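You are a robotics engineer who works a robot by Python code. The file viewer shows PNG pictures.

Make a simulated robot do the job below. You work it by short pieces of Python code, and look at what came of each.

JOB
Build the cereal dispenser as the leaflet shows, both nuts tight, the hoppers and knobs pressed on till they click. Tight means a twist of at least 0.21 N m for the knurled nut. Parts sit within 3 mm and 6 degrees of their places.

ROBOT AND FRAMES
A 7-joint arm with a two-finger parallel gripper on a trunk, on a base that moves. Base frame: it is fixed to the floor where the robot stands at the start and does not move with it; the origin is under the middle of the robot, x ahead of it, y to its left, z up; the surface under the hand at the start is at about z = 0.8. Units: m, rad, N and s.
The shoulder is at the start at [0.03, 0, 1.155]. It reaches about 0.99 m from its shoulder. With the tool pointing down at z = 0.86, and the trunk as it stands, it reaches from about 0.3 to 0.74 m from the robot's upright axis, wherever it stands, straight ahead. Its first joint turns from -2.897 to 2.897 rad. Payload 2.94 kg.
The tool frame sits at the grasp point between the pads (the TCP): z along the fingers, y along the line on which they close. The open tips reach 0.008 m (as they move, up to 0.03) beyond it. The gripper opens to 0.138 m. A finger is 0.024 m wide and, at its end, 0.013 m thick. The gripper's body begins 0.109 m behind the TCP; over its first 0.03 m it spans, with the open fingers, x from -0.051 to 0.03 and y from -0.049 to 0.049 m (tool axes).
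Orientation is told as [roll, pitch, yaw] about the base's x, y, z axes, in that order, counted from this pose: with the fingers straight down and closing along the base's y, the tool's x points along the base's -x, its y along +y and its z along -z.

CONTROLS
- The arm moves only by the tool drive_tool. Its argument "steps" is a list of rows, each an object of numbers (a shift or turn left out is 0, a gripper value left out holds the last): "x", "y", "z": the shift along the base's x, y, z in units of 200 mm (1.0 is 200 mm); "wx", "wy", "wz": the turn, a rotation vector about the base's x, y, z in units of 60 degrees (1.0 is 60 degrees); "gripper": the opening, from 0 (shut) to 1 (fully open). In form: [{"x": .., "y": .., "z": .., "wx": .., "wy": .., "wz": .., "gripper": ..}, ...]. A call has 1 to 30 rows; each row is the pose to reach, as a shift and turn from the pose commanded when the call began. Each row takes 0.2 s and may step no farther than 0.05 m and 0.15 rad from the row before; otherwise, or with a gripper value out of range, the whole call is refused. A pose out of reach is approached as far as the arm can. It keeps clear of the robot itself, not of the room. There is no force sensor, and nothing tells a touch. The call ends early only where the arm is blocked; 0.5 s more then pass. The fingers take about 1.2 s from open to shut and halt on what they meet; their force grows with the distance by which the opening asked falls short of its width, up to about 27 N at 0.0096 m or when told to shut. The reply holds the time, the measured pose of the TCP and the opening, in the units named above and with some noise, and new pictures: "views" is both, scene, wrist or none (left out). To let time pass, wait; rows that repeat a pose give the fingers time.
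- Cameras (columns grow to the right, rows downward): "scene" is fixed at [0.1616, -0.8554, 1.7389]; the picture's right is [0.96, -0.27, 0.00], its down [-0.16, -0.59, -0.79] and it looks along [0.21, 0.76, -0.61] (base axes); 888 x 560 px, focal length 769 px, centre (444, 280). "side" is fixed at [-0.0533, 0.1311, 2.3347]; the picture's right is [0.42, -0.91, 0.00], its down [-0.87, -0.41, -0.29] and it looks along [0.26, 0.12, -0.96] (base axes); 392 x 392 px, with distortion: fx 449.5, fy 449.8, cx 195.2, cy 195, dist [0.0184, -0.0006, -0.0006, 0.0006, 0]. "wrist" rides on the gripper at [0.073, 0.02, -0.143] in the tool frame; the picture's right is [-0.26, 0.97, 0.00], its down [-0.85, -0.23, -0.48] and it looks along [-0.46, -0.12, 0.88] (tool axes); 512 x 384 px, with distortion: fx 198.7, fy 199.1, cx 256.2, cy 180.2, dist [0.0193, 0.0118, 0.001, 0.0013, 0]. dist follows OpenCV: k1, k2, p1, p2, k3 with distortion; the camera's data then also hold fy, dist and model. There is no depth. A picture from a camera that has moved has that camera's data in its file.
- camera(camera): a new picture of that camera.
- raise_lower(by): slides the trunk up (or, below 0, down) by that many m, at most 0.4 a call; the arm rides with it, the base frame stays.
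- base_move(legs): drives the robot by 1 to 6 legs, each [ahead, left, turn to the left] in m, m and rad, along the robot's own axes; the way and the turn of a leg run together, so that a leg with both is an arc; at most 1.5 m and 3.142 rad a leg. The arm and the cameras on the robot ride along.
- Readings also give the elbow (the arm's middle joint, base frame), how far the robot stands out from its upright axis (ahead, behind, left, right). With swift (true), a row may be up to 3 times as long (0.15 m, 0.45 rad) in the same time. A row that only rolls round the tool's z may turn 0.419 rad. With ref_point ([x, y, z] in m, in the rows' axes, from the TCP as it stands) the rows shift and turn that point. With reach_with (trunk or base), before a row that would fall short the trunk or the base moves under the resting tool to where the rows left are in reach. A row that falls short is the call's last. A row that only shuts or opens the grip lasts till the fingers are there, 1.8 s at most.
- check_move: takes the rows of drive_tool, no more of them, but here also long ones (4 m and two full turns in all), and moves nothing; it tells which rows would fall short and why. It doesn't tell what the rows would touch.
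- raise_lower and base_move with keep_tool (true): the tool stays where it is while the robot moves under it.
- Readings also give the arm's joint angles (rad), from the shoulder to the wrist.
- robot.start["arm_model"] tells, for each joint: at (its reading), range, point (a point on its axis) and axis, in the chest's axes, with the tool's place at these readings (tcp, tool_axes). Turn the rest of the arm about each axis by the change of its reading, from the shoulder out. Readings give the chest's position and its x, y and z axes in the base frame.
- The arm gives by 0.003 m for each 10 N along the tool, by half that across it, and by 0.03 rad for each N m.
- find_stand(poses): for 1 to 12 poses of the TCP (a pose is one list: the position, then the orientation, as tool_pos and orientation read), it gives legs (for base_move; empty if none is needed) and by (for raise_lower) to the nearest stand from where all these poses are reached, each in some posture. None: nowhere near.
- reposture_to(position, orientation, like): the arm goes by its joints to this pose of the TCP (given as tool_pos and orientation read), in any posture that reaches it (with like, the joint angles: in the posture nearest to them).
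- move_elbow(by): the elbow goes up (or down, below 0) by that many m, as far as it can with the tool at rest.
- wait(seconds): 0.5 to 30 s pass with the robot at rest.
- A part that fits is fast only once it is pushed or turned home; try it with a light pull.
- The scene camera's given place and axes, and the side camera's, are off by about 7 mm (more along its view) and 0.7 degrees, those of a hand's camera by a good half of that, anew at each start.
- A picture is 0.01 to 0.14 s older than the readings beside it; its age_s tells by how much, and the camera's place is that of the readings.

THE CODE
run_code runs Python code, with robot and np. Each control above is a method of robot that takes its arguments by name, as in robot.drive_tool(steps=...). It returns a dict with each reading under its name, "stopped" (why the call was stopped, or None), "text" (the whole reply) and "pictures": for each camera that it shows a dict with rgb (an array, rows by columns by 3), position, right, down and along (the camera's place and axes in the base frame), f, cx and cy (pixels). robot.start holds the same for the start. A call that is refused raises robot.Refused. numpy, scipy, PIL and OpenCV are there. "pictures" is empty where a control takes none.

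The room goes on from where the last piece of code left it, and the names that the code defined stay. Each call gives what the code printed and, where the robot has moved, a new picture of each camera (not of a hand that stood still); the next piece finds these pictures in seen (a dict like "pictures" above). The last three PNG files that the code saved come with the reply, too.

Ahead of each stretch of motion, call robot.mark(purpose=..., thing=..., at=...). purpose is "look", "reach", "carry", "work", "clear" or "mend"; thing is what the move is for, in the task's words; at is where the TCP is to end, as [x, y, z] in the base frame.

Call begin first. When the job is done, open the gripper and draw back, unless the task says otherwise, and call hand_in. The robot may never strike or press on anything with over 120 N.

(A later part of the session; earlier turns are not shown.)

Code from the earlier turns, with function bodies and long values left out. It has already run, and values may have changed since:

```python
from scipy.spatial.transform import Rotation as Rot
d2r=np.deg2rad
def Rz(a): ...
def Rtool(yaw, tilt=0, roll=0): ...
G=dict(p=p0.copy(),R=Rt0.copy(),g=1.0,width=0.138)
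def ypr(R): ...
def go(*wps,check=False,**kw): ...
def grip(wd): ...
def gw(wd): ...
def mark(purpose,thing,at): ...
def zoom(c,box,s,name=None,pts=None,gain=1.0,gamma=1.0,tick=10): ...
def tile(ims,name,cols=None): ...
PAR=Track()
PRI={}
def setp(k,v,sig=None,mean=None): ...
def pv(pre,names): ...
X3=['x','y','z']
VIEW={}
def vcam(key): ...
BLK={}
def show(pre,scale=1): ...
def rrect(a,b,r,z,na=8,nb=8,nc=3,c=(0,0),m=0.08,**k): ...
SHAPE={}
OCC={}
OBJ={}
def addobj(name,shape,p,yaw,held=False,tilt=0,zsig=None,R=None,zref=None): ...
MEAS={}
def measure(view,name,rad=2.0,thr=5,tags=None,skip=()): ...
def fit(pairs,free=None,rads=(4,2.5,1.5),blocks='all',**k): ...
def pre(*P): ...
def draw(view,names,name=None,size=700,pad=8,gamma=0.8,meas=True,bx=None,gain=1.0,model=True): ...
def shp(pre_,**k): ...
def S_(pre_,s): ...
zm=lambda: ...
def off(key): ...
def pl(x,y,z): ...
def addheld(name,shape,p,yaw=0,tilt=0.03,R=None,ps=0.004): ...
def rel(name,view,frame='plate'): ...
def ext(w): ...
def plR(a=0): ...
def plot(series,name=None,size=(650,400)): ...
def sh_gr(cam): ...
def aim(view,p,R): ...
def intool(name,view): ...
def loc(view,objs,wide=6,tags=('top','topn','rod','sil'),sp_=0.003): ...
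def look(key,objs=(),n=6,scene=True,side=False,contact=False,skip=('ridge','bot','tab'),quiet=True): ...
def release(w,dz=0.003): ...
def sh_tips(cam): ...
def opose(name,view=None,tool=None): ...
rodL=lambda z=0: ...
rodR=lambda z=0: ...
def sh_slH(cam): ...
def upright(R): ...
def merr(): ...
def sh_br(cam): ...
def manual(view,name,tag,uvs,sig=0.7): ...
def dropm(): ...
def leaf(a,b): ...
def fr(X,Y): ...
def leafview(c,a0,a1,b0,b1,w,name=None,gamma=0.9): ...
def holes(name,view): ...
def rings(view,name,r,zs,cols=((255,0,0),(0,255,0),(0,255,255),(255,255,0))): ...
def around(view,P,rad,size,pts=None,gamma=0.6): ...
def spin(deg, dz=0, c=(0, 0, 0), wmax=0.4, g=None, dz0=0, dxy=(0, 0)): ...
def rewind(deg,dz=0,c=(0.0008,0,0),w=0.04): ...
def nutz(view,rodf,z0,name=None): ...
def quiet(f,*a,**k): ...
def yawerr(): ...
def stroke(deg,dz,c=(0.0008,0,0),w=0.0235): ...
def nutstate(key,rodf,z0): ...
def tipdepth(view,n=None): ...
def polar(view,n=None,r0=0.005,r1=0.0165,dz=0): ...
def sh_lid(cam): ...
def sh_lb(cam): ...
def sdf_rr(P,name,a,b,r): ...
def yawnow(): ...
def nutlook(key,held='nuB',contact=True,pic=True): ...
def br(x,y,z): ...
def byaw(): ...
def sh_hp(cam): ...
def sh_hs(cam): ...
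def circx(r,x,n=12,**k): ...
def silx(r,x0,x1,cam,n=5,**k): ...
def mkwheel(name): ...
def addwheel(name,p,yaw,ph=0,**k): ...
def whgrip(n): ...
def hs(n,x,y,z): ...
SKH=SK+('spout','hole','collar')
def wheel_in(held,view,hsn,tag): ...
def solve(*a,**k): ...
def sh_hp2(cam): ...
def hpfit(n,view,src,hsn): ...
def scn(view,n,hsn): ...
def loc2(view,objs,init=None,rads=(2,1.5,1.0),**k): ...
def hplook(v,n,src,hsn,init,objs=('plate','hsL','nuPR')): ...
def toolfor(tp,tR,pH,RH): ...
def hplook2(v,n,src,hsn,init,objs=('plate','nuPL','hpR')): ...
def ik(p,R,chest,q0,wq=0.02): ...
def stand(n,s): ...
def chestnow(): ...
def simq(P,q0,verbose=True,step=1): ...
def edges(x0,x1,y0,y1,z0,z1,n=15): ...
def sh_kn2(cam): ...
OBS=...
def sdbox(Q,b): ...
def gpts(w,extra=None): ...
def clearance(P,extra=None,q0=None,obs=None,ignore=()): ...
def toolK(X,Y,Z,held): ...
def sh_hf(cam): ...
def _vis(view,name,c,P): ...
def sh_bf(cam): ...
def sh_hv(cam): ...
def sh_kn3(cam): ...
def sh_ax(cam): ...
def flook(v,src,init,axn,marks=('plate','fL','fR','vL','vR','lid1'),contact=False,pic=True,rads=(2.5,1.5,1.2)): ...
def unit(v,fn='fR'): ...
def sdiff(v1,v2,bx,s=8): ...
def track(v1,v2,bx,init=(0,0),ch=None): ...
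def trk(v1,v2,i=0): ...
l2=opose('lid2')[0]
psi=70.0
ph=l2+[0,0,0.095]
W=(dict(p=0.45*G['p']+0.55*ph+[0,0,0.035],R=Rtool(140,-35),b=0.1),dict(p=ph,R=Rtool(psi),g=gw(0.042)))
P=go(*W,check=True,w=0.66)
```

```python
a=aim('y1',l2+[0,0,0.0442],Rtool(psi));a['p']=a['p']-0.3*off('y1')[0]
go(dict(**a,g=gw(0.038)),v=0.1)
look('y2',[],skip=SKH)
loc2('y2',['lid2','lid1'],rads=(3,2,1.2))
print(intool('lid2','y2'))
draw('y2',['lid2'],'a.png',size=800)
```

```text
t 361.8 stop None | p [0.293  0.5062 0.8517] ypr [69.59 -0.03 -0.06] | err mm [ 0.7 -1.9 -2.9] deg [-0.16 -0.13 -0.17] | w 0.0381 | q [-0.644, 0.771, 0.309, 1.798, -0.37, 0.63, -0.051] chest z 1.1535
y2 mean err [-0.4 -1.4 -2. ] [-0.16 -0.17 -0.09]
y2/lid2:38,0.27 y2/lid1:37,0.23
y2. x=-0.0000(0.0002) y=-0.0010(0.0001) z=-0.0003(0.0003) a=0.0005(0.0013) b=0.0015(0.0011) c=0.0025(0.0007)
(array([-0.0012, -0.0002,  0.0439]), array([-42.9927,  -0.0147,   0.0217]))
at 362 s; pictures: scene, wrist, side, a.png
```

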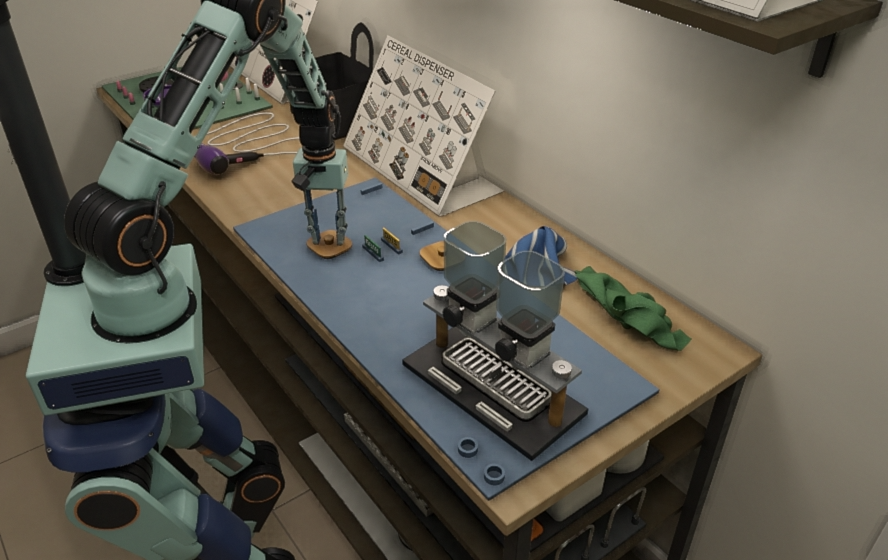

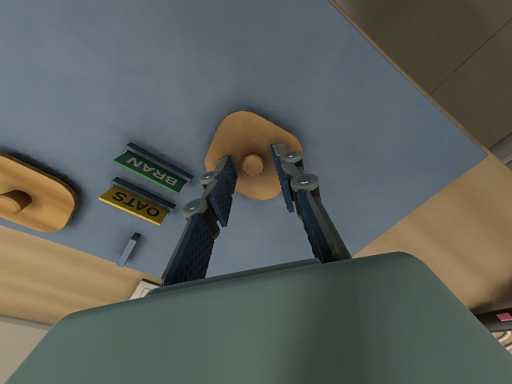

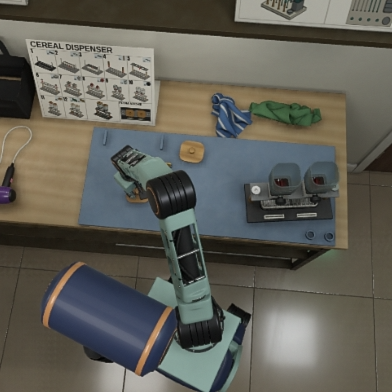

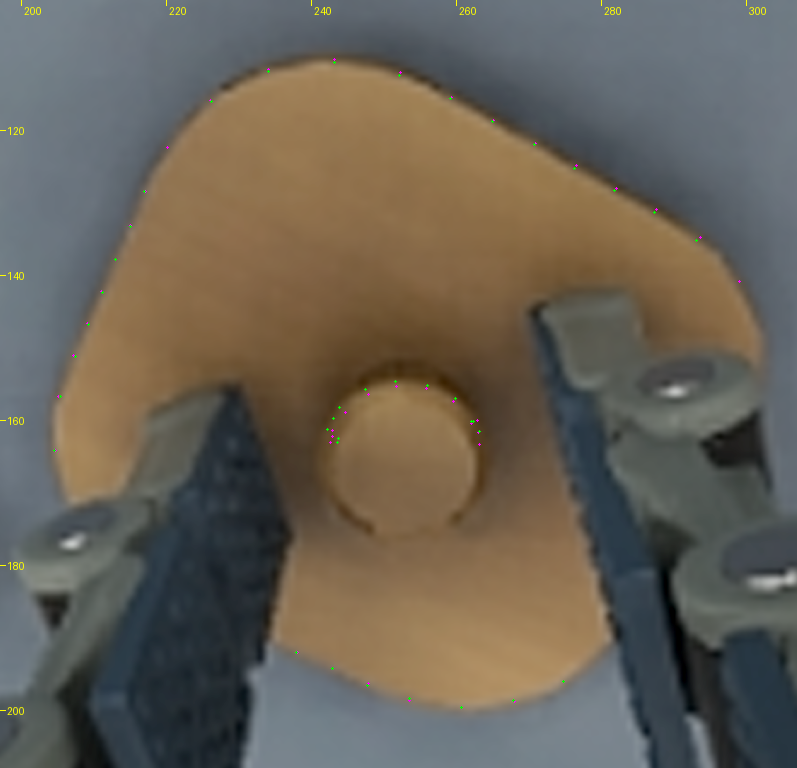

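```python
grip(0.006)
look('y3',[],skip=SKH)
addheld('lH','lid',[-0.0012,0,0.0439],yaw=-43,tilt=0.01);setp('lH.z',0.0439,0.0005)
fit([('y3','lH')],free=pre('lH.'),rads=(2,1.2,1.0),tags=('top','topn','knob'));show('lH.')
draw('y3',['lH'],'a.png',size=800)
pH,RH=opose('lH')
tgt=pl(0.0074,-0.0557,0.2606)
pt,Rt_=toolfor(tgt,plR(),pH,RH);print(pt,ypr(Rt_))
p0=G['p'].copy()
W=(dict(p=p0+[0,0,0.07],v=0.15),dict(p=pt+plR()@np.array([0,0.235,0.04]),R=Rt_,b=0.05),dict(p=pt+[0,0,0.032],v=0.2,b=0.015),dict(p=pt+[0,0,0.006],v=0.06))
P=go(*W,check=True,v=0.25)
LX=edges(-.052,.052,-.052,.052,.032,.044,8)
OBS['knL']=(-.047,-.03,.039,.073,.117,.151)
clearance(P[2:-3],LX)
```

```text
t 362.5 stop None | p [0.293  0.5062 0.8515] ypr [69.57 -0.05 -0.07] | err mm [ 0.7 -1.8 -3.1] deg [-0.18 -0.13 -0.18] | w 0.0212 | q [-0.644, 0.771, 0.309, 1.796, -0.372, 0.63, -0.051] chest z 1.1535
y3 mean err [ 0.  -1.2 -2. ] [-0.15 -0.21 -0.07]
y3/lH:31,0.17
lH. x=-0.0014(0.0002) y=-0.0001(0.0001) z=0.0442(0.0003) c=-0.7402(0.0098) a=0.0000(0.0083) b=-0.0079(0.0072)
[ 0.5209 -0.027   1.127 ] [70.7887 -0.4533 -0.0025]
21 rows: every row is in reach
{'hpR': (0.03, 15), 'hpL': (0.03, 15), 'hsR': (0.133, 15), 'hsL': (0.129, 7), 'axR': (0.154, 15), 'axL': (0.155, 15), 'br': (0.139, 6), 'nuR': (0.17, 15), 'nuL': (0.121, 6), 'tray': (0.228, 5), 'plate': (0.221, 4), 'table': (0.067, 0), 'knR': (0.142, 15), 'knL': (0.144, 13)}
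at 363 s; pictures: scene, wrist, side, a.png
```

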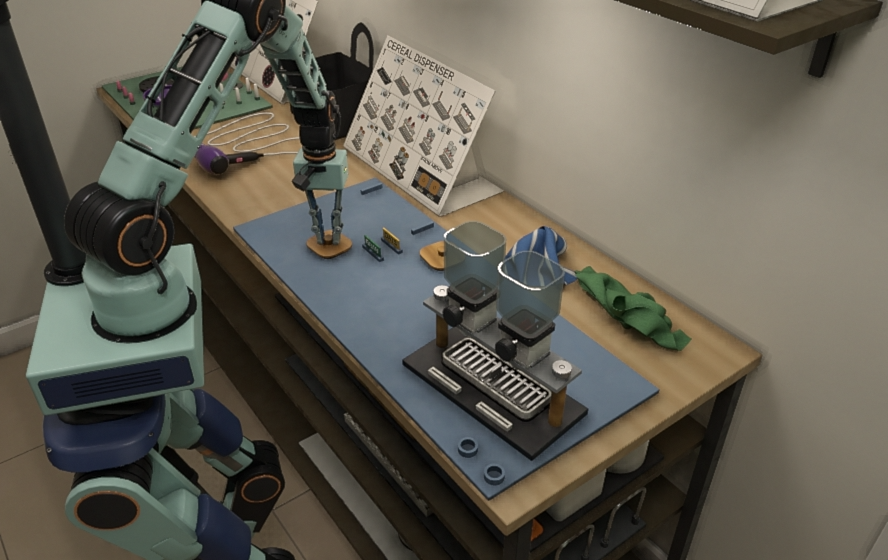

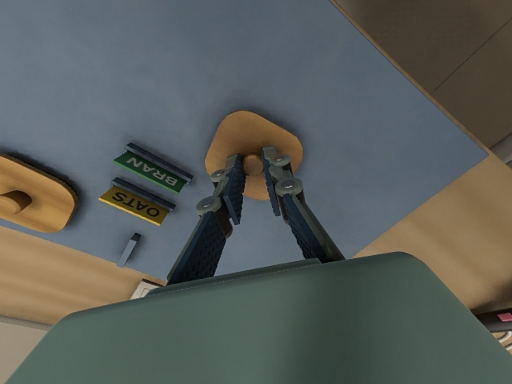

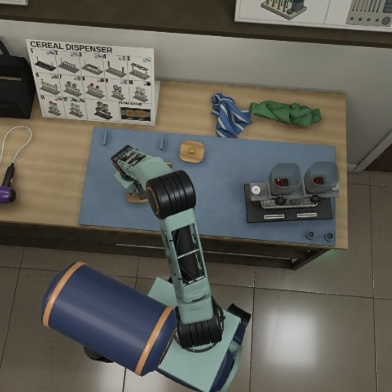

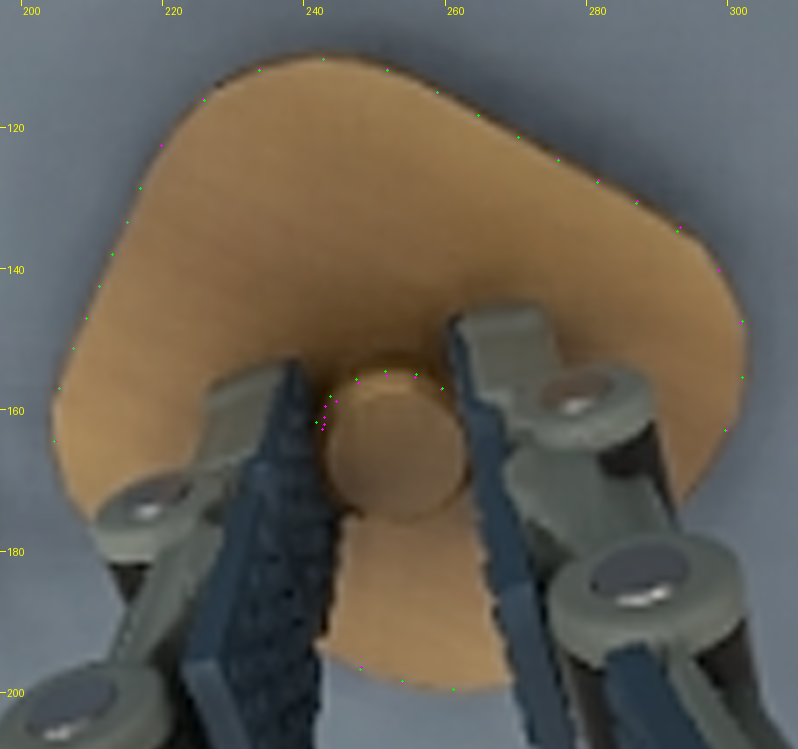

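```python
c=vcam('y3S')
def hopshift(v0,v1,nm):
    out={}
    for v in(v0,v1):
        VIEW[v]['objs']=[];VIEW[v]['skip']=('bot',)
        n='tmpH';addobj(n,'hopper2',opose(nm)[0],np.degrees(PAR[nm+'.c']),zsig=0);OBJ[n]['nofinger']=True
        fit([(v,n)],free=pre(n),rads=(2,1.2),thr=3,tags=('foot','cvert','rim'),blocks=None);out[v]=rel(n,v);BLK.pop('e:%s:%s'%(v,n))
    print(nm,out[v0],out[v1]);return out[v1][0]-out[v0][0],out[v1][1][0]-out[v0][1][0]
for nm in('hpR','hpL'):
    d,a=hopshift('v9S','y3S',nm);print(nm,(d*1000).round(2),round(a,2),'old',rel(nm,'v9'))
    n=nm+'2';addobj(n,'hopper2',opose(nm)[0]+plR()@d,np.degrees(PAR[nm+'.c'])+a,zsig=0.0003)
    for x in 'xy':PRI[n+'.'+x]=(PAR[n+'.'+x],0.0004)
    PRI[n+'.c']=(PAR[n+'.c'],0.008)
    print(n,rel(n,'v9'))
setp('lH.b',0,0.01);setp('lH.a',0,0.01)
pH,RH=opose('lH')
pt,Rt_=toolfor(opose('hpR2')[0]+[0,0,0.110],opose('hpR2')[1],pH,RH);print(pt,ypr(Rt_))
W=(dict(p=p0+[0,0,0.07],v=0.15),dict(p=pt+plR()@np.array([0,0.235,0.04]),R=Rt_,b=0.05),dict(p=pt+[0,0,0.032],v=0.2,b=0.015),dict(p=pt+[0,0,0.007],v=0.06))
mark('carry','lid',pt-[0,0,0.007])
go(*W,v=0.25)
look('y4',['plate'],skip=SKH+('under','vert','slotw','foot','cvert','rim'))
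loc('y4',['plate','hpL2','nuPL','nuPR'],wide=4,tags=('top','topn'))
def lidfit(n,view,src,hp):
    addheld(n,'lid',pv(src+'.',X3),yaw=np.degrees(PAR[src+'.c']),tilt=0.01,ps=0.001);setp(n+'.z',PAR[src+'.z'],0.0005)
    fit([(view,n)],free=pre(n+'.'),rads=(2.5,1.5,1.0),tags=('top','topn','knob'));show(n+'.')
    print('lid',rel(n,view),'hopper',rel(hp,view))
    VIEW[view+'S']['objs']=[]
    tile([draw(view,[n,hp],pad=5,size=700),draw(view+'S',[n,hp],pad=5,size=700)],'a.png')
lidfit('lH4','y4','lH','hpR2')
```

```text
v9S/tmpH:66,0.23
y3S/tmpH:65,0.20
hpR (array([ 0.0072, -0.0565,  0.1508]), array([0.0015, 0.    , 0.    ])) (array([ 0.0071, -0.0556,  0.1508]), array([0.1346, 0.    , 0.    ]))
hpR [-0.15  0.84  0.  ] 0.13 old (array([ 0.0072, -0.0559,  0.1508]), array([-0.1833,  0.    ,  0.    ]))
hpR2 (array([ 0.007 , -0.055 ,  0.1508]), array([-0.0502,  0.    ,  0.    ]))
v9S/tmpH:65,0.19
y3S/tmpH:67,0.19
hpL (array([0.0086, 0.0561, 0.1504]), array([0.322, 0.   , 0.   ])) (array([0.0079, 0.0565, 0.1504]), array([-0.3563,  0.    ,  0.    ]))
hpL [-0.64  0.4   0.  ] -0.68 old (array([0.0078, 0.0554, 0.1504]), array([0.6091, 0.    , 0.    ]))
hpL2 (array([0.0071, 0.0558, 0.1504]), array([-0.0693,  0.    ,  0.    ]))
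[ 0.5201 -0.0269  1.1272] [70.7385 -0.      0.    ]
t 367.1 stop None | p [ 0.5214 -0.0275  1.1326] ypr [70.47 -0.04  0.11] | err mm [ 1.2 -0.6 -1.5] deg [-0.    0.12 -0.27] | w 0.0212 | q [0.37, 0.562, 0.164, 1.213, -0.089, 1.375, -1.454] chest z 1.1535
y4 mean err [ 0.3 -0.8 -0.8] [ 0.03  0.14 -0.17]
y4/plate:13,0.22
y4/plate:87,0.06 y4/hpL2:49,0.16 y4/nuPL:21,0.36 y4/nuPR:24,0.20
y4. x=0.0002(0.0002) y=-0.0014(0.0002) z=-0.0012(0.0002) a=-0.0012(0.0008) b=0.0011(0.0006) c=0.0004(0.0008)
y4/lH4:31,0.21
lH4. x=-0.0012(0.0002) y=-0.0003(0.0001) z=0.0441(0.0004) c=-0.7609(0.0103) a=0.0038(0.0081) b=-0.0073(0.0072)
lid (array([ 0.0063, -0.0569,  0.2663]), array([-1.3869,  0.0423,  0.5038])) hopper (array([ 0.007 , -0.055 ,  0.1508]), array([-0.0502,  0.    ,  0.    ]))
at 367 s; pictures: scene, wrist, side, a.png
```

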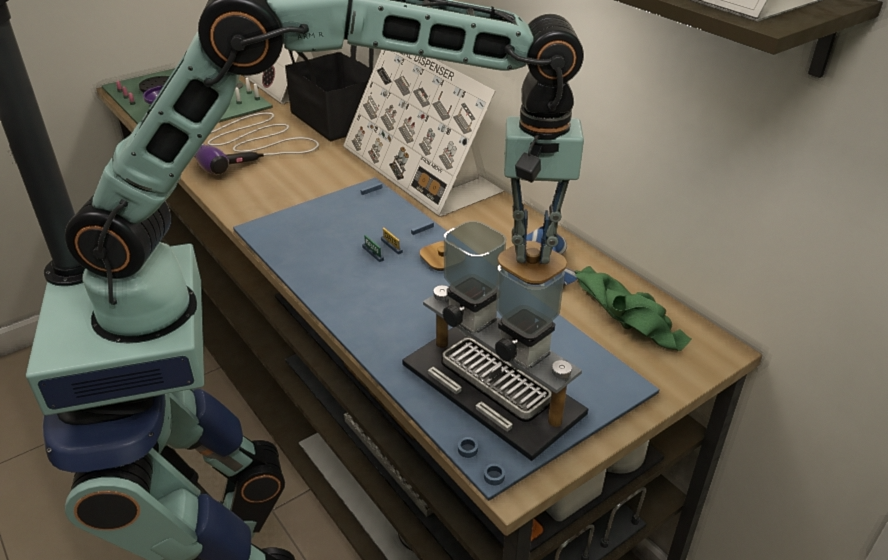

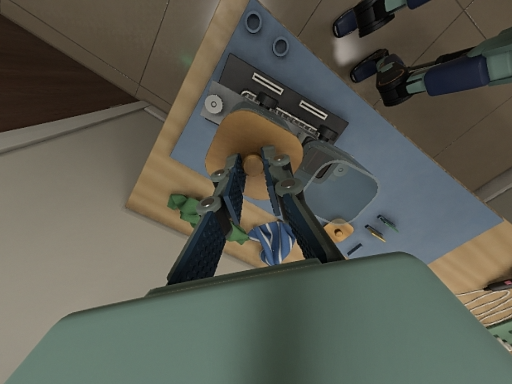

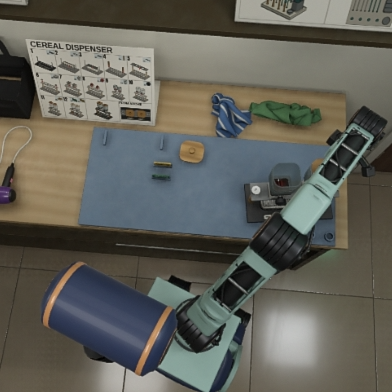

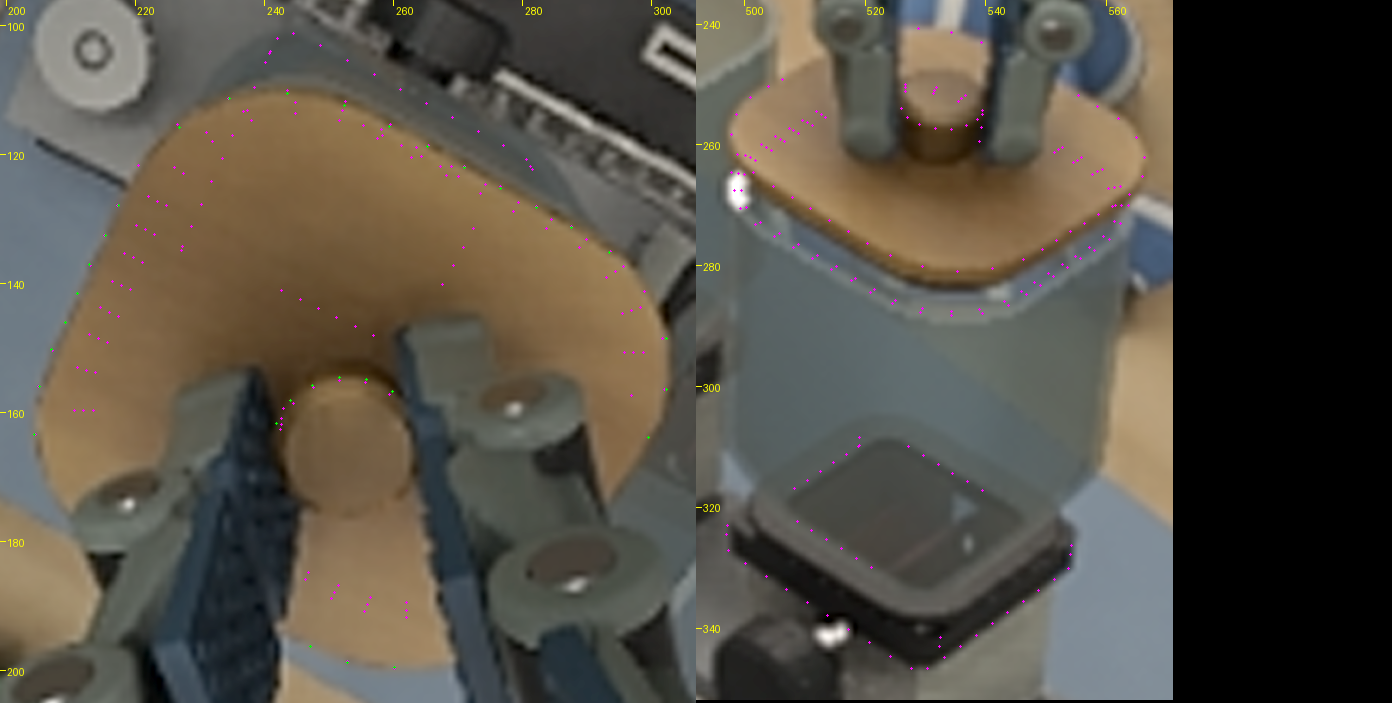

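```python
shp('L2',a=(0.040,0.001),b=(0.043,0.001),r=(0.0255,0.002),h=(0.011,0.001),h2=(0.007,0.002))
def sh_lid2(cam):
    a,b,r,h,h2=S_('L2','a b r h h2')
    return [rrect(a,b,r,h,7,8,6,face=-1,tag='top',sig=0.3),rrect(a,b,r,h2,7,8,6,face=1,tag='near',sig=0.4)]
SHAPE['lid2']=sh_lid2;OCC['lid2']=lambda s:[]
for a,b in(('la','lid1'),('lb2','lid2')):addobj(a,'lid2',[PAR[b+'.x'],PAR[b+'.y'],0],np.degrees(PAR[b+'.c']),zsig=0,zref=zm)
prs=[('y1','la'),('y1','lb2'),('y2','lb2'),('y2','la'),('v1','lb2'),('v1','la'),('v2','lb2'),('y0','lb2'),('y0S','lb2'),('y0S','la')]
for v,_ in prs:VIEW[v]['objs']=[]
fit(prs,free=pre('la.','lb2.','L2.'),rads=(2,1.2),thr=4,blocks=None);show('L2.');show('la.');show('lb2.')
print(intool('lb2','y2'))
def lidfit(n,view,src,hp,pic=True):
    addheld(n,'lid2',pv(src+'.',X3),yaw=np.degrees(PAR[src+'.c']),tilt=0.005,ps=0.001);setp(n+'.z',PAR[src+'.z'],0.0004)
    VIEW[view]['objs']=[o for o in VIEW[view]['objs'] if o!='plate']
    fit([(view,n)],free=pre(n+'.'),rads=(2,1.2,1.0),thr=4);show(n+'.')
    print('lid',rel(n,view),'hopper',rel(hp,view))
    v=view+'S';VIEW[v]['objs']=[];VIEW[v]['skip']=('bot',)
    for o,kw in((n,dict(thr=4)),(hp,dict(thr=3,tags=('foot','cvert'))),):
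        measure(v,o,2,**kw);k='e:%s:%s'%(v,o);N=MEAS[k][2];r=BLK[k]()*MEAS[k][3];w=np.ones(len(r))
        for _ in range(8):
            s=np.linalg.lstsq(N*w[:,None],-r*w,rcond=None)[0];w=1/np.sqrt(1+((N@s+r)/0.2)**2)
        print(o,'scene offset px',s.round(2),len(r));BLK.pop(k)
    if pic:tile([draw(view,[n],pad=12,size=700),draw(v,[n,hp],pad=5,size=700)],'a.png')
setp('lH.c',d2r(-43),0.3);setp('lH.z',0.0439,0.0005)
lidfit('lH3','y3','lH','hpR2',pic=False)
lidfit('lH4b','y4','lH','hpR2')
```

```text
y1/la:53,0.10 y1/lb2:39,0.10 y2/lb2:32,0.17 y2/la:30,0.27 v1/lb2:35,0.10 v1/la:27,0.22 v2/lb2:28,0.14 y0/lb2:53,0.30 y0S/lb2:54,0.16 y0S/la:53,0.24
L2. a=0.0398(0.0001) b=0.0426(0.0001) r=0.0253(0.0002) h=0.0116(0.0001) h2=0.0097(0.0002)
la. x=0.5104(0.0001) y=0.4032(0.0001) z=0.0000(0.0000) c=0.2726(0.0056) a=0.0000(0.0000) b=0.0000(0.0000)
lb2. x=0.2928(0.0001) y=0.5073(0.0001) z=0.0000(0.0000) c=0.4649(0.0034) a=0.0000(0.0000) b=0.0000(0.0000)
(array([-0.0012, -0.0003,  0.0439]), array([-43.1732,  -0.0146,   0.0218]))
y3/lH3:30,0.09
lH3. x=-0.0012(0.0001) y=-0.0002(0.0001) z=0.0437(0.0003) c=-0.7463(0.0075) a=0.0004(0.0048) b=0.0003(0.0045)
lid (array([ 0.0606,  0.5231, -0.0122]), array([-1.4519, -0.0688, -0.0881])) hopper (array([ 0.007 , -0.055 ,  0.1508]), array([-0.0502,  0.    ,  0.    ]))
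lH3 scene offset px [-0.11  0.34] 42
hpR2 scene offset px [ 0.32 -0.06] 24
y4/lH4b:31,0.20
lH4b. x=-0.0010(0.0001) y=-0.0005(0.0001) z=0.0436(0.0003) c=-0.7551(0.0080) a=0.0018(0.0048) b=0.0005(0.0045)
lid (array([ 0.0063, -0.0572,  0.2669]), array([-1.0561,  0.2881,  0.1128])) hopper (array([ 0.007 , -0.055 ,  0.1508]), array([-0.0502,  0.    ,  0.    ]))
lH4b scene offset px [-0.3  -0.55] 41
hpR2 scene offset px [ 0.3  -0.05] 24
at 367 s; pictures: a.png
```

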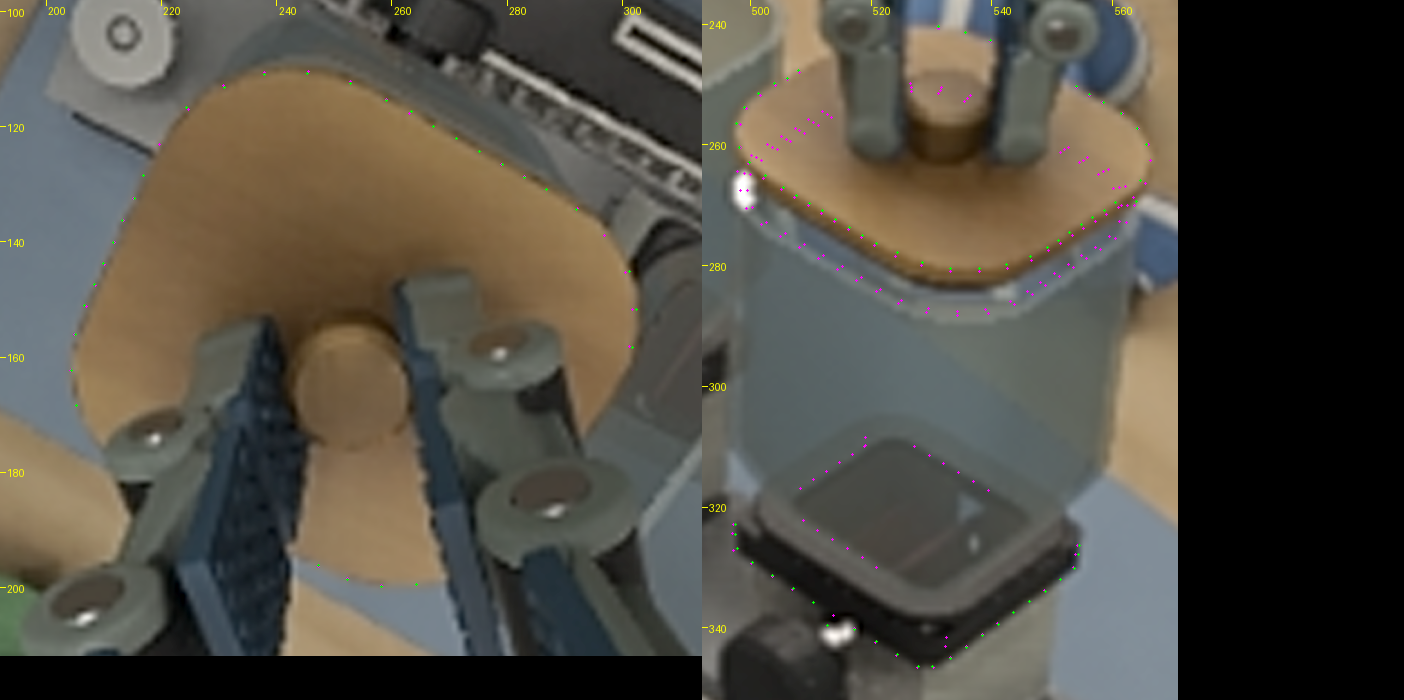

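```python
go(dict(p=G['p']+plR()@np.array([0.0007,0.0013,-0.0042]),R=Rz(0.9)@G['R']),v=0.02)
def lidlook(v,n,src,hp,init,objs=('plate','hpL2','nuPL','nuPR'),pic=True):
    look(v,['plate'],skip=SKH+('under','vert','slotw','foot','cvert','rim'),contact=True)
    loc2(v,list(objs),init=init);lidfit(n,v,src,hp,pic)
lidlook('y5','lH5','lH','hpR2','y4')
```

```text
t 368.0 stop None | p [ 0.5211 -0.0252  1.1297] ypr [71.44 -0.04  0.14] | err mm [ 0.9  0.2 -0.2] deg [ 0.01  0.15 -0.2 ] | w 0.0212 | q [0.37, 0.56, 0.168, 1.227, -0.091, 1.365, -1.463] chest z 1.1535
y5 mean err [-0.2 -0.1 -0.1] [ 0.02  0.13 -0.2 ]
y5/plate:88,0.07 y5/hpL2:45,0.11 y5/nuPL:17,0.21 y5/nuPR:24,0.17
y5. x=0.0002(0.0002) y=-0.0009(0.0002) z=-0.0008(0.0002) a=-0.0009(0.0008) b=0.0009(0.0006) c=0.0001(0.0008)
y5/lH5:31,0.17
lH5. x=-0.0010(0.0001) y=-0.0005(0.0001) z=0.0436(0.0003) c=-0.7569(0.0080) a=0.0022(0.0048) b=0.0002(0.0045)
lid (array([ 0.007 , -0.0551,  0.2633]), array([-0.2979,  0.2658,  0.1433])) hopper (array([ 0.007 , -0.055 ,  0.1508]), array([-0.0502,  0.    ,  0.    ]))
lH5 scene offset px [-0.36 -0.45] 42
hpR2 scene offset px [ 0.3  -0.05] 24
at 368 s; pictures: scene, wrist, side, a.png
```

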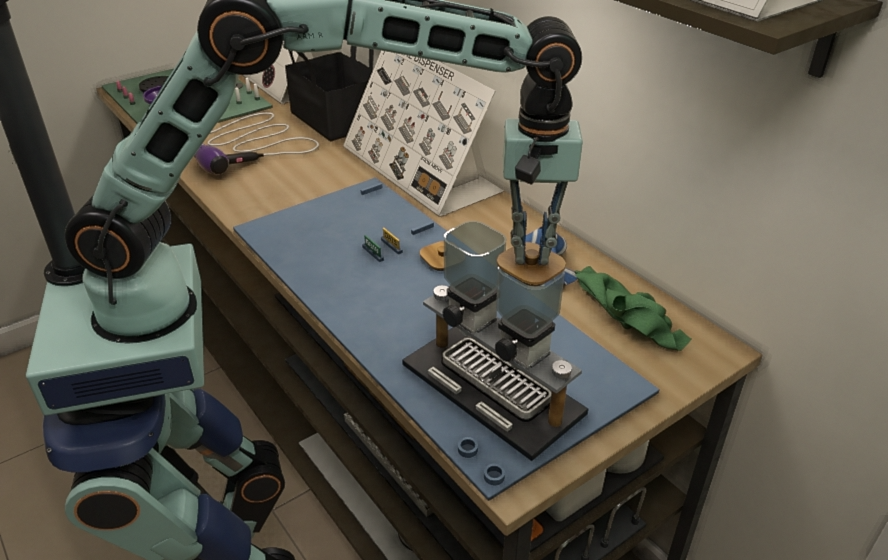

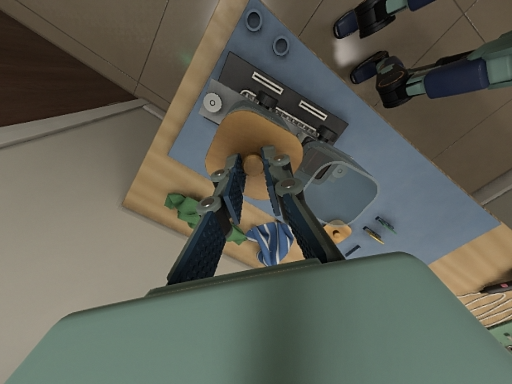

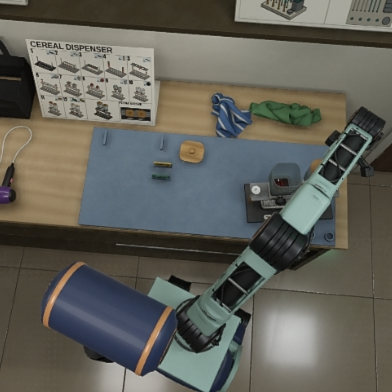

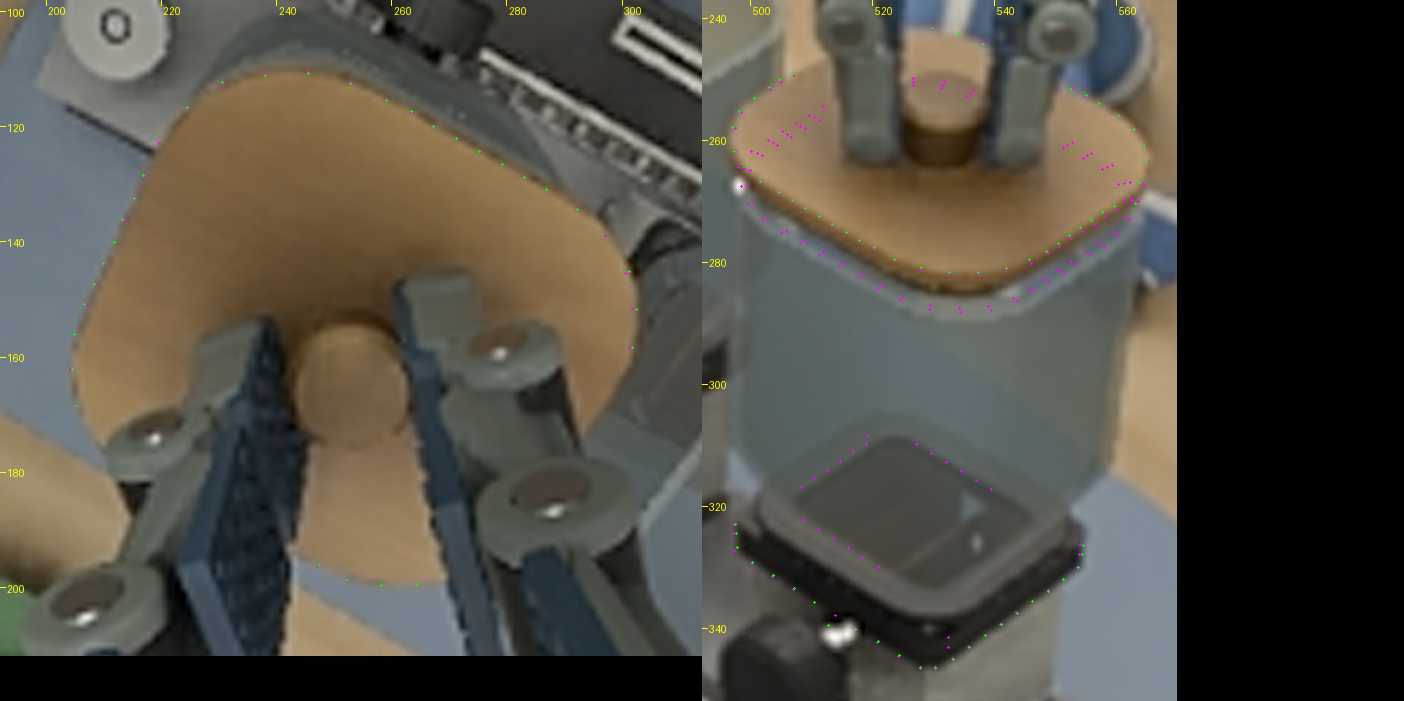

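```python
e0=merr()
go(dict(p=G['p']+plR()@np.array([0.0001,-0.0005,-0.0068])),v=0.018)
e1=merr();print(e0,e1)
if e1[2]-e0[2]<2.3:
    go(dict(p=G['p']-[0,0,0.0045]),v=0.015);print(merr())
lidlook('y6','lH6','lH','hpR2','y5')
```

```text
t 368.8 stop None | p [ 0.5208 -0.0273  1.1237] ypr [71.28  0.03  0.  ] | err mm [ 0.3 -1.5  0.5] deg [ 0.03 -0.01 -0.35] | w 0.0212 | q [0.372, 0.564, 0.168, 1.241, -0.091, 1.346, -1.464] chest z 1.1535
[-0.2048 -0.1291 -0.0639] [-0.2212 -0.9612 -0.0374]
t 369.4 stop None | p [ 0.5205 -0.0264  1.1205] ypr [71.36 -0.08 -0.27] | err mm [ 0.  -0.6  1.9] deg [-0.16 -0.23 -0.28] | w 0.0212 | q [0.374, 0.56, 0.168, 1.255, -0.091, 1.332, -1.464] chest z 1.1536
[-1.1563 -0.6668  1.6594]
y6 mean err [-1.2 -0.7  1.7] [-0.05 -0.18 -0.23]
y6/plate:87,0.07 y6/hpL2:46,0.11 y6/nuPL:17,0.25 y6/nuPR:24,0.19
y6. x=0.0006(0.0002) y=-0.0008(0.0002) z=-0.0004(0.0002) a=-0.0007(0.0008) b=0.0016(0.0006) c=0.0006(0.0008)
y6/lH6:31,0.25
lH6. x=-0.0009(0.0001) y=-0.0004(0.0001) z=0.0435(0.0003) c=-0.7584(0.0082) a=0.0013(0.0048) b=-0.0002(0.0045)
lid (array([ 0.0065, -0.0558,  0.2543]), array([-0.3865,  0.01  , -0.064 ])) hopper (array([ 0.007 , -0.055 ,  0.1508]), array([-0.0502,  0.    ,  0.    ]))
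lH6 scene offset px [-0.14 -0.5 ] 42
hpR2 scene offset px [ 0.23 -0.03] 24
at 369 s; pictures: scene, wrist, side, a.png
```

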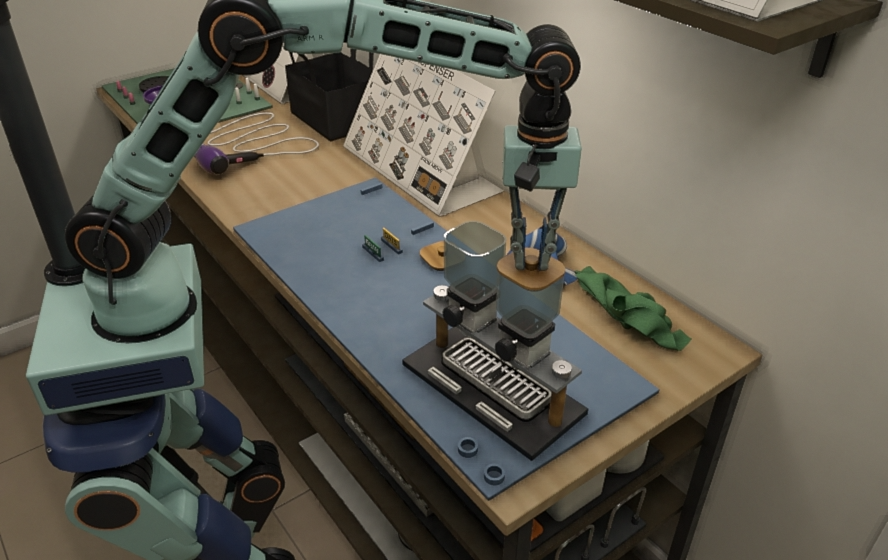

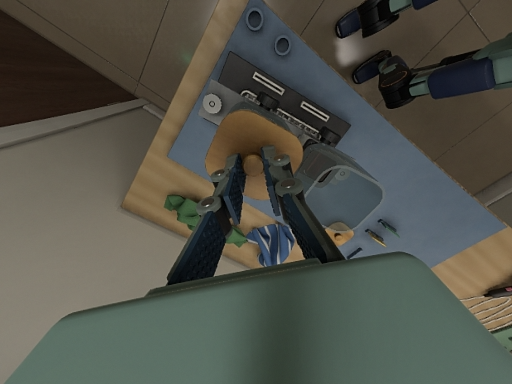

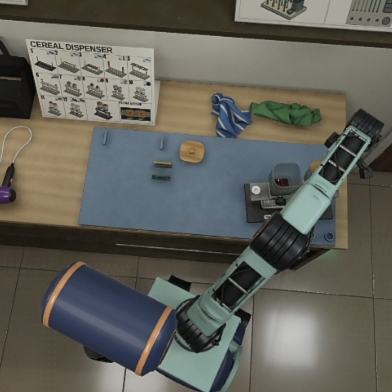

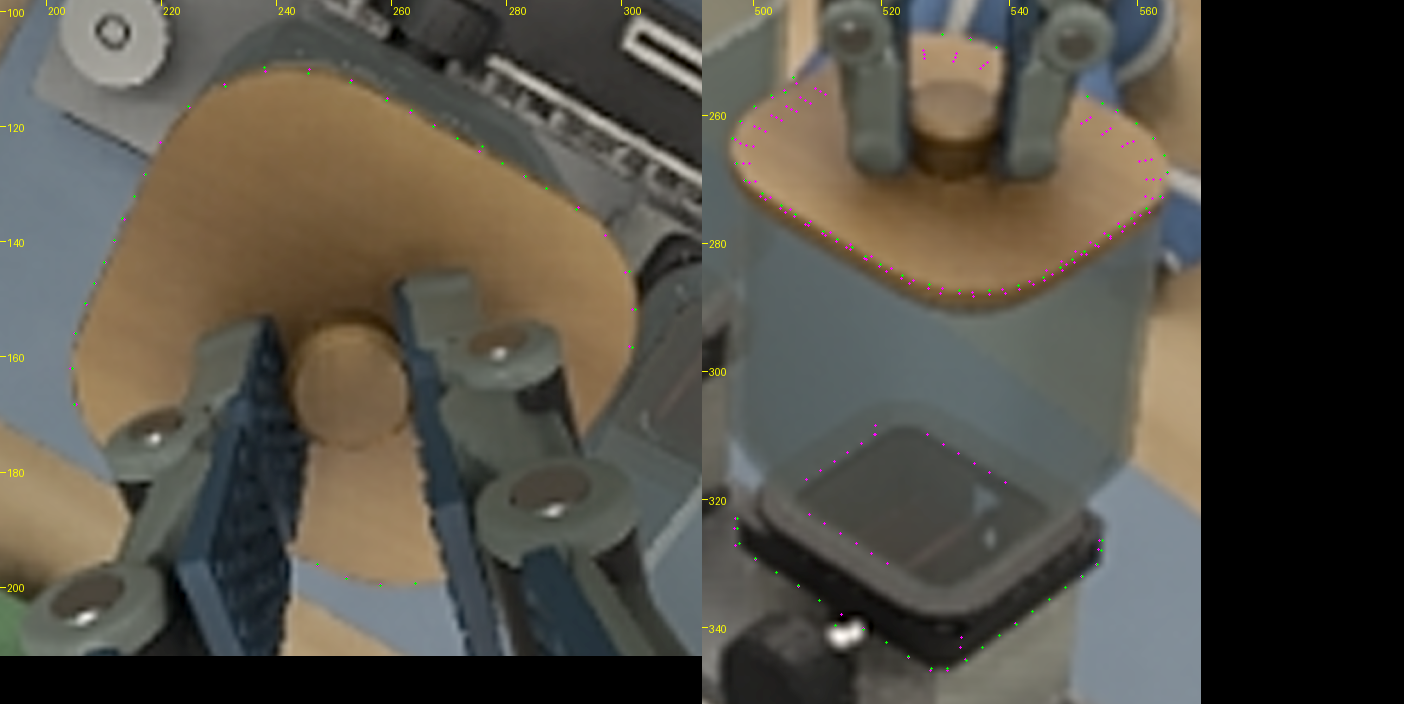

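```python
LIDR=opose('lH6','y6')
mark('clear','lid',G['p']+[0,0,0.04])
release(0.040,0.0015)
l1=opose('la')[0];psi=45.0
p1=G['p']+[0,0,0.036];ph=l1+[0,0,0.09]
W=(dict(p=p1,v=0.12,b=0.015),dict(p=0.55*p1+0.45*ph+[0,0,0.075],R=Rtool(56),b=0.08),dict(p=ph,R=Rtool(psi)))
OBS['lidR']=(-.033,.047,-.099,-.012,.26,.278)
P=go(*W,check=True,v=0.25);clearance(P[1:])
```

```text
t 370.1 stop None | p [ 0.5216 -0.026   1.117 ] ypr [71.79  0.02 -0.24] | err mm [ 1.2 -0.2 -3.1] deg [-0.05 -0.24  0.15] | w 0.0399 | q [0.374, 0.559, 0.169, 1.258, -0.091, 1.328, -1.473] chest z 1.1535
15 rows: every row is in reach
{'hpR': (0.026, 2), 'hpL': (0.016, 3), 'hsR': (0.129, 2), 'hsL': (0.108, 5), 'axR': (0.153, 2), 'axL': (0.128, 5), 'br': (0.125, 7), 'nuR': (0.178, 0), 'nuL': (0.121, 6), 'tray': (0.182, 8), 'plate': (0.166, 9), 'table': (0.059, 13), 'knR': (0.148, 0), 'knL': (0.142, 3), 'lidR': (0.01, 2)}
at 370 s; pictures: scene, wrist, side
```

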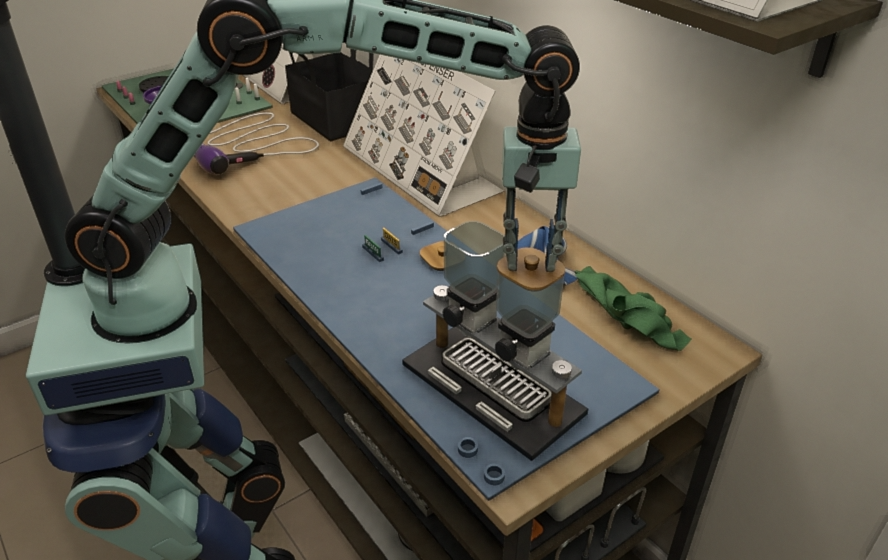

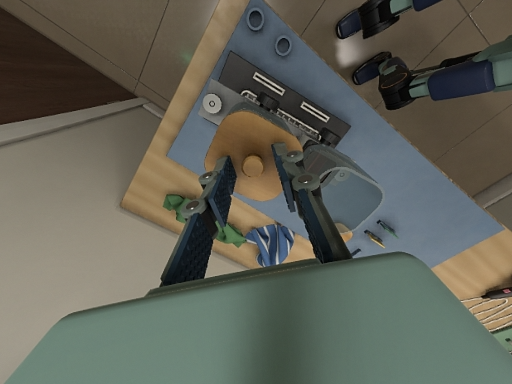

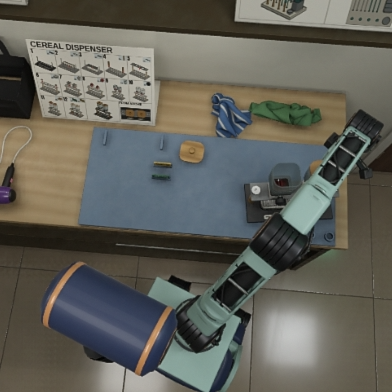

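```python
print(merr())
lidlook('y7','lH7','lH6','hpR2','y6')
print(track('y6S','y7S',(510,275,560,292)),track('y6S','y7S',(505,130,585,180)))
```

```text
[-0.1396 -0.255  -1.694 ]
y7 mean err [-0.1 -0.3 -1.7] [-0.01 -0.2   0.26]
y7/plate:87,0.09 y7/hpL2:36,0.16 y7/nuPL:19,0.37 y7/nuPR:24,0.13
y7. x=-0.0006(0.0002) y=-0.0014(0.0003) z=0.0004(0.0002) a=-0.0008(0.0009) b=0.0012(0.0006) c=0.0003(0.0008)
y7/lH7:33,0.17
lH7. x=-0.0015(0.0001) y=-0.0011(0.0001) z=0.0431(0.0003) c=-0.7559(0.0077) a=-0.0004(0.0048) b=-0.0014(0.0045)
lid (array([ 0.0071, -0.0561,  0.2536]), array([ 0.2289, -0.1627, -0.0695])) hopper (array([ 0.007 , -0.055 ,  0.1508]), array([-0.0502,  0.    ,  0.    ]))
lH7 scene offset px [-0.41 -0.84] 42
hpR2 scene offset px [ 0.27 -0.09] 24
[ 0.19 -0.09] [-0.41  0.9 ]
at 370 s; pictures: a.png
```

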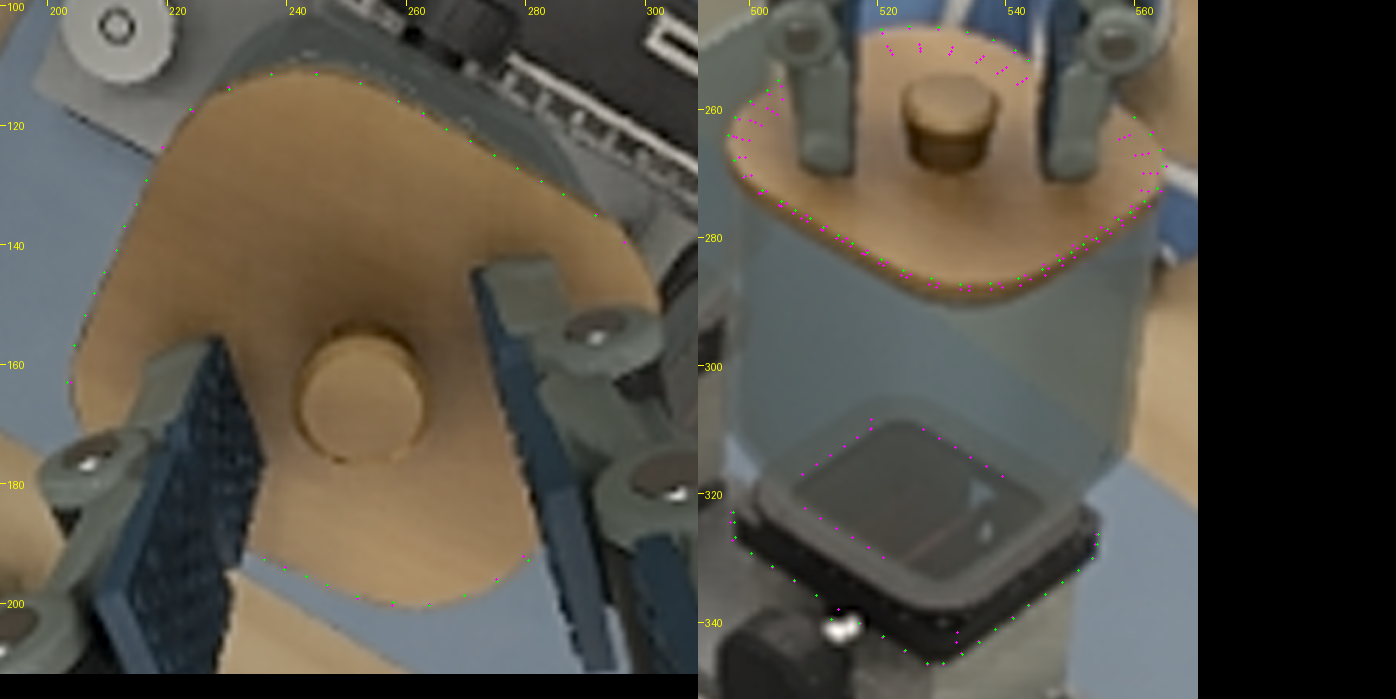

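```python
p1=G['p']+[0,0,0.045]
W=(dict(p=p1,v=0.12,b=0.015),dict(p=0.55*p1+0.45*ph+[0,0,0.095],R=Rtool(56),b=0.08),dict(p=ph,R=Rtool(psi)))
P=go(*W,check=True,v=0.25);clearance(P[2:])
mark('reach','lid',l1+[0,0,0.044])
go(*W,v=0.25)
look('z1',[],skip=SKH)
loc('z1',['la','mat'],wide=5,tags=('top','near'))
print(intool('la','z1'),off('z1')[0])
draw('z1',['la','lbG','lbY'],'a.png',size=1100)
```

```text
15 rows: every row is in reach
{'hpR': (0.042, 1), 'hpL': (0.028, 3), 'hsR': (0.145, 1), 'hsL': (0.123, 5), 'axR': (0.167, 1), 'axL': (0.144, 5), 'br': (0.135, 7), 'nuR': (0.191, 0), 'nuL': (0.131, 6), 'tray': (0.19, 8), 'plate': (0.173, 8), 'table': (0.059, 12), 'knR': (0.161, 0), 'knL': (0.158, 1), 'lidR': (0.026, 1)}
t 373.5 stop None | p [0.5106 0.4038 0.8978] ypr [45.04 -0.12 -0.25] | err mm [ 0.2  0.6 -1.7] deg [-0.26 -0.09  0.04] | w 0.0399 | q [-0.394, 0.897, 0.145, 1.321, -0.148, 0.932, -0.222] chest z 1.1535
z1 mean err [ 0.1 -0.9 -1.1] [-0.24 -0.19  0.09]
z1/la:36,0.12
z1/la:37,0.11 z1/mat:30,0.21
z1. x=-0.0002(0.0002) y=-0.0013(0.0001) z=-0.0006(0.0003) a=0.0009(0.0011) b=-0.0002(0.0014) c=-0.0013(0.0009)
(array([-0.0013,  0.0015,  0.0888]), array([-29.3901,   0.144 ,   0.2374])) [0.0002 0.0018 0.0012]
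at 373 s; pictures: scene, wrist, side, a.png
```

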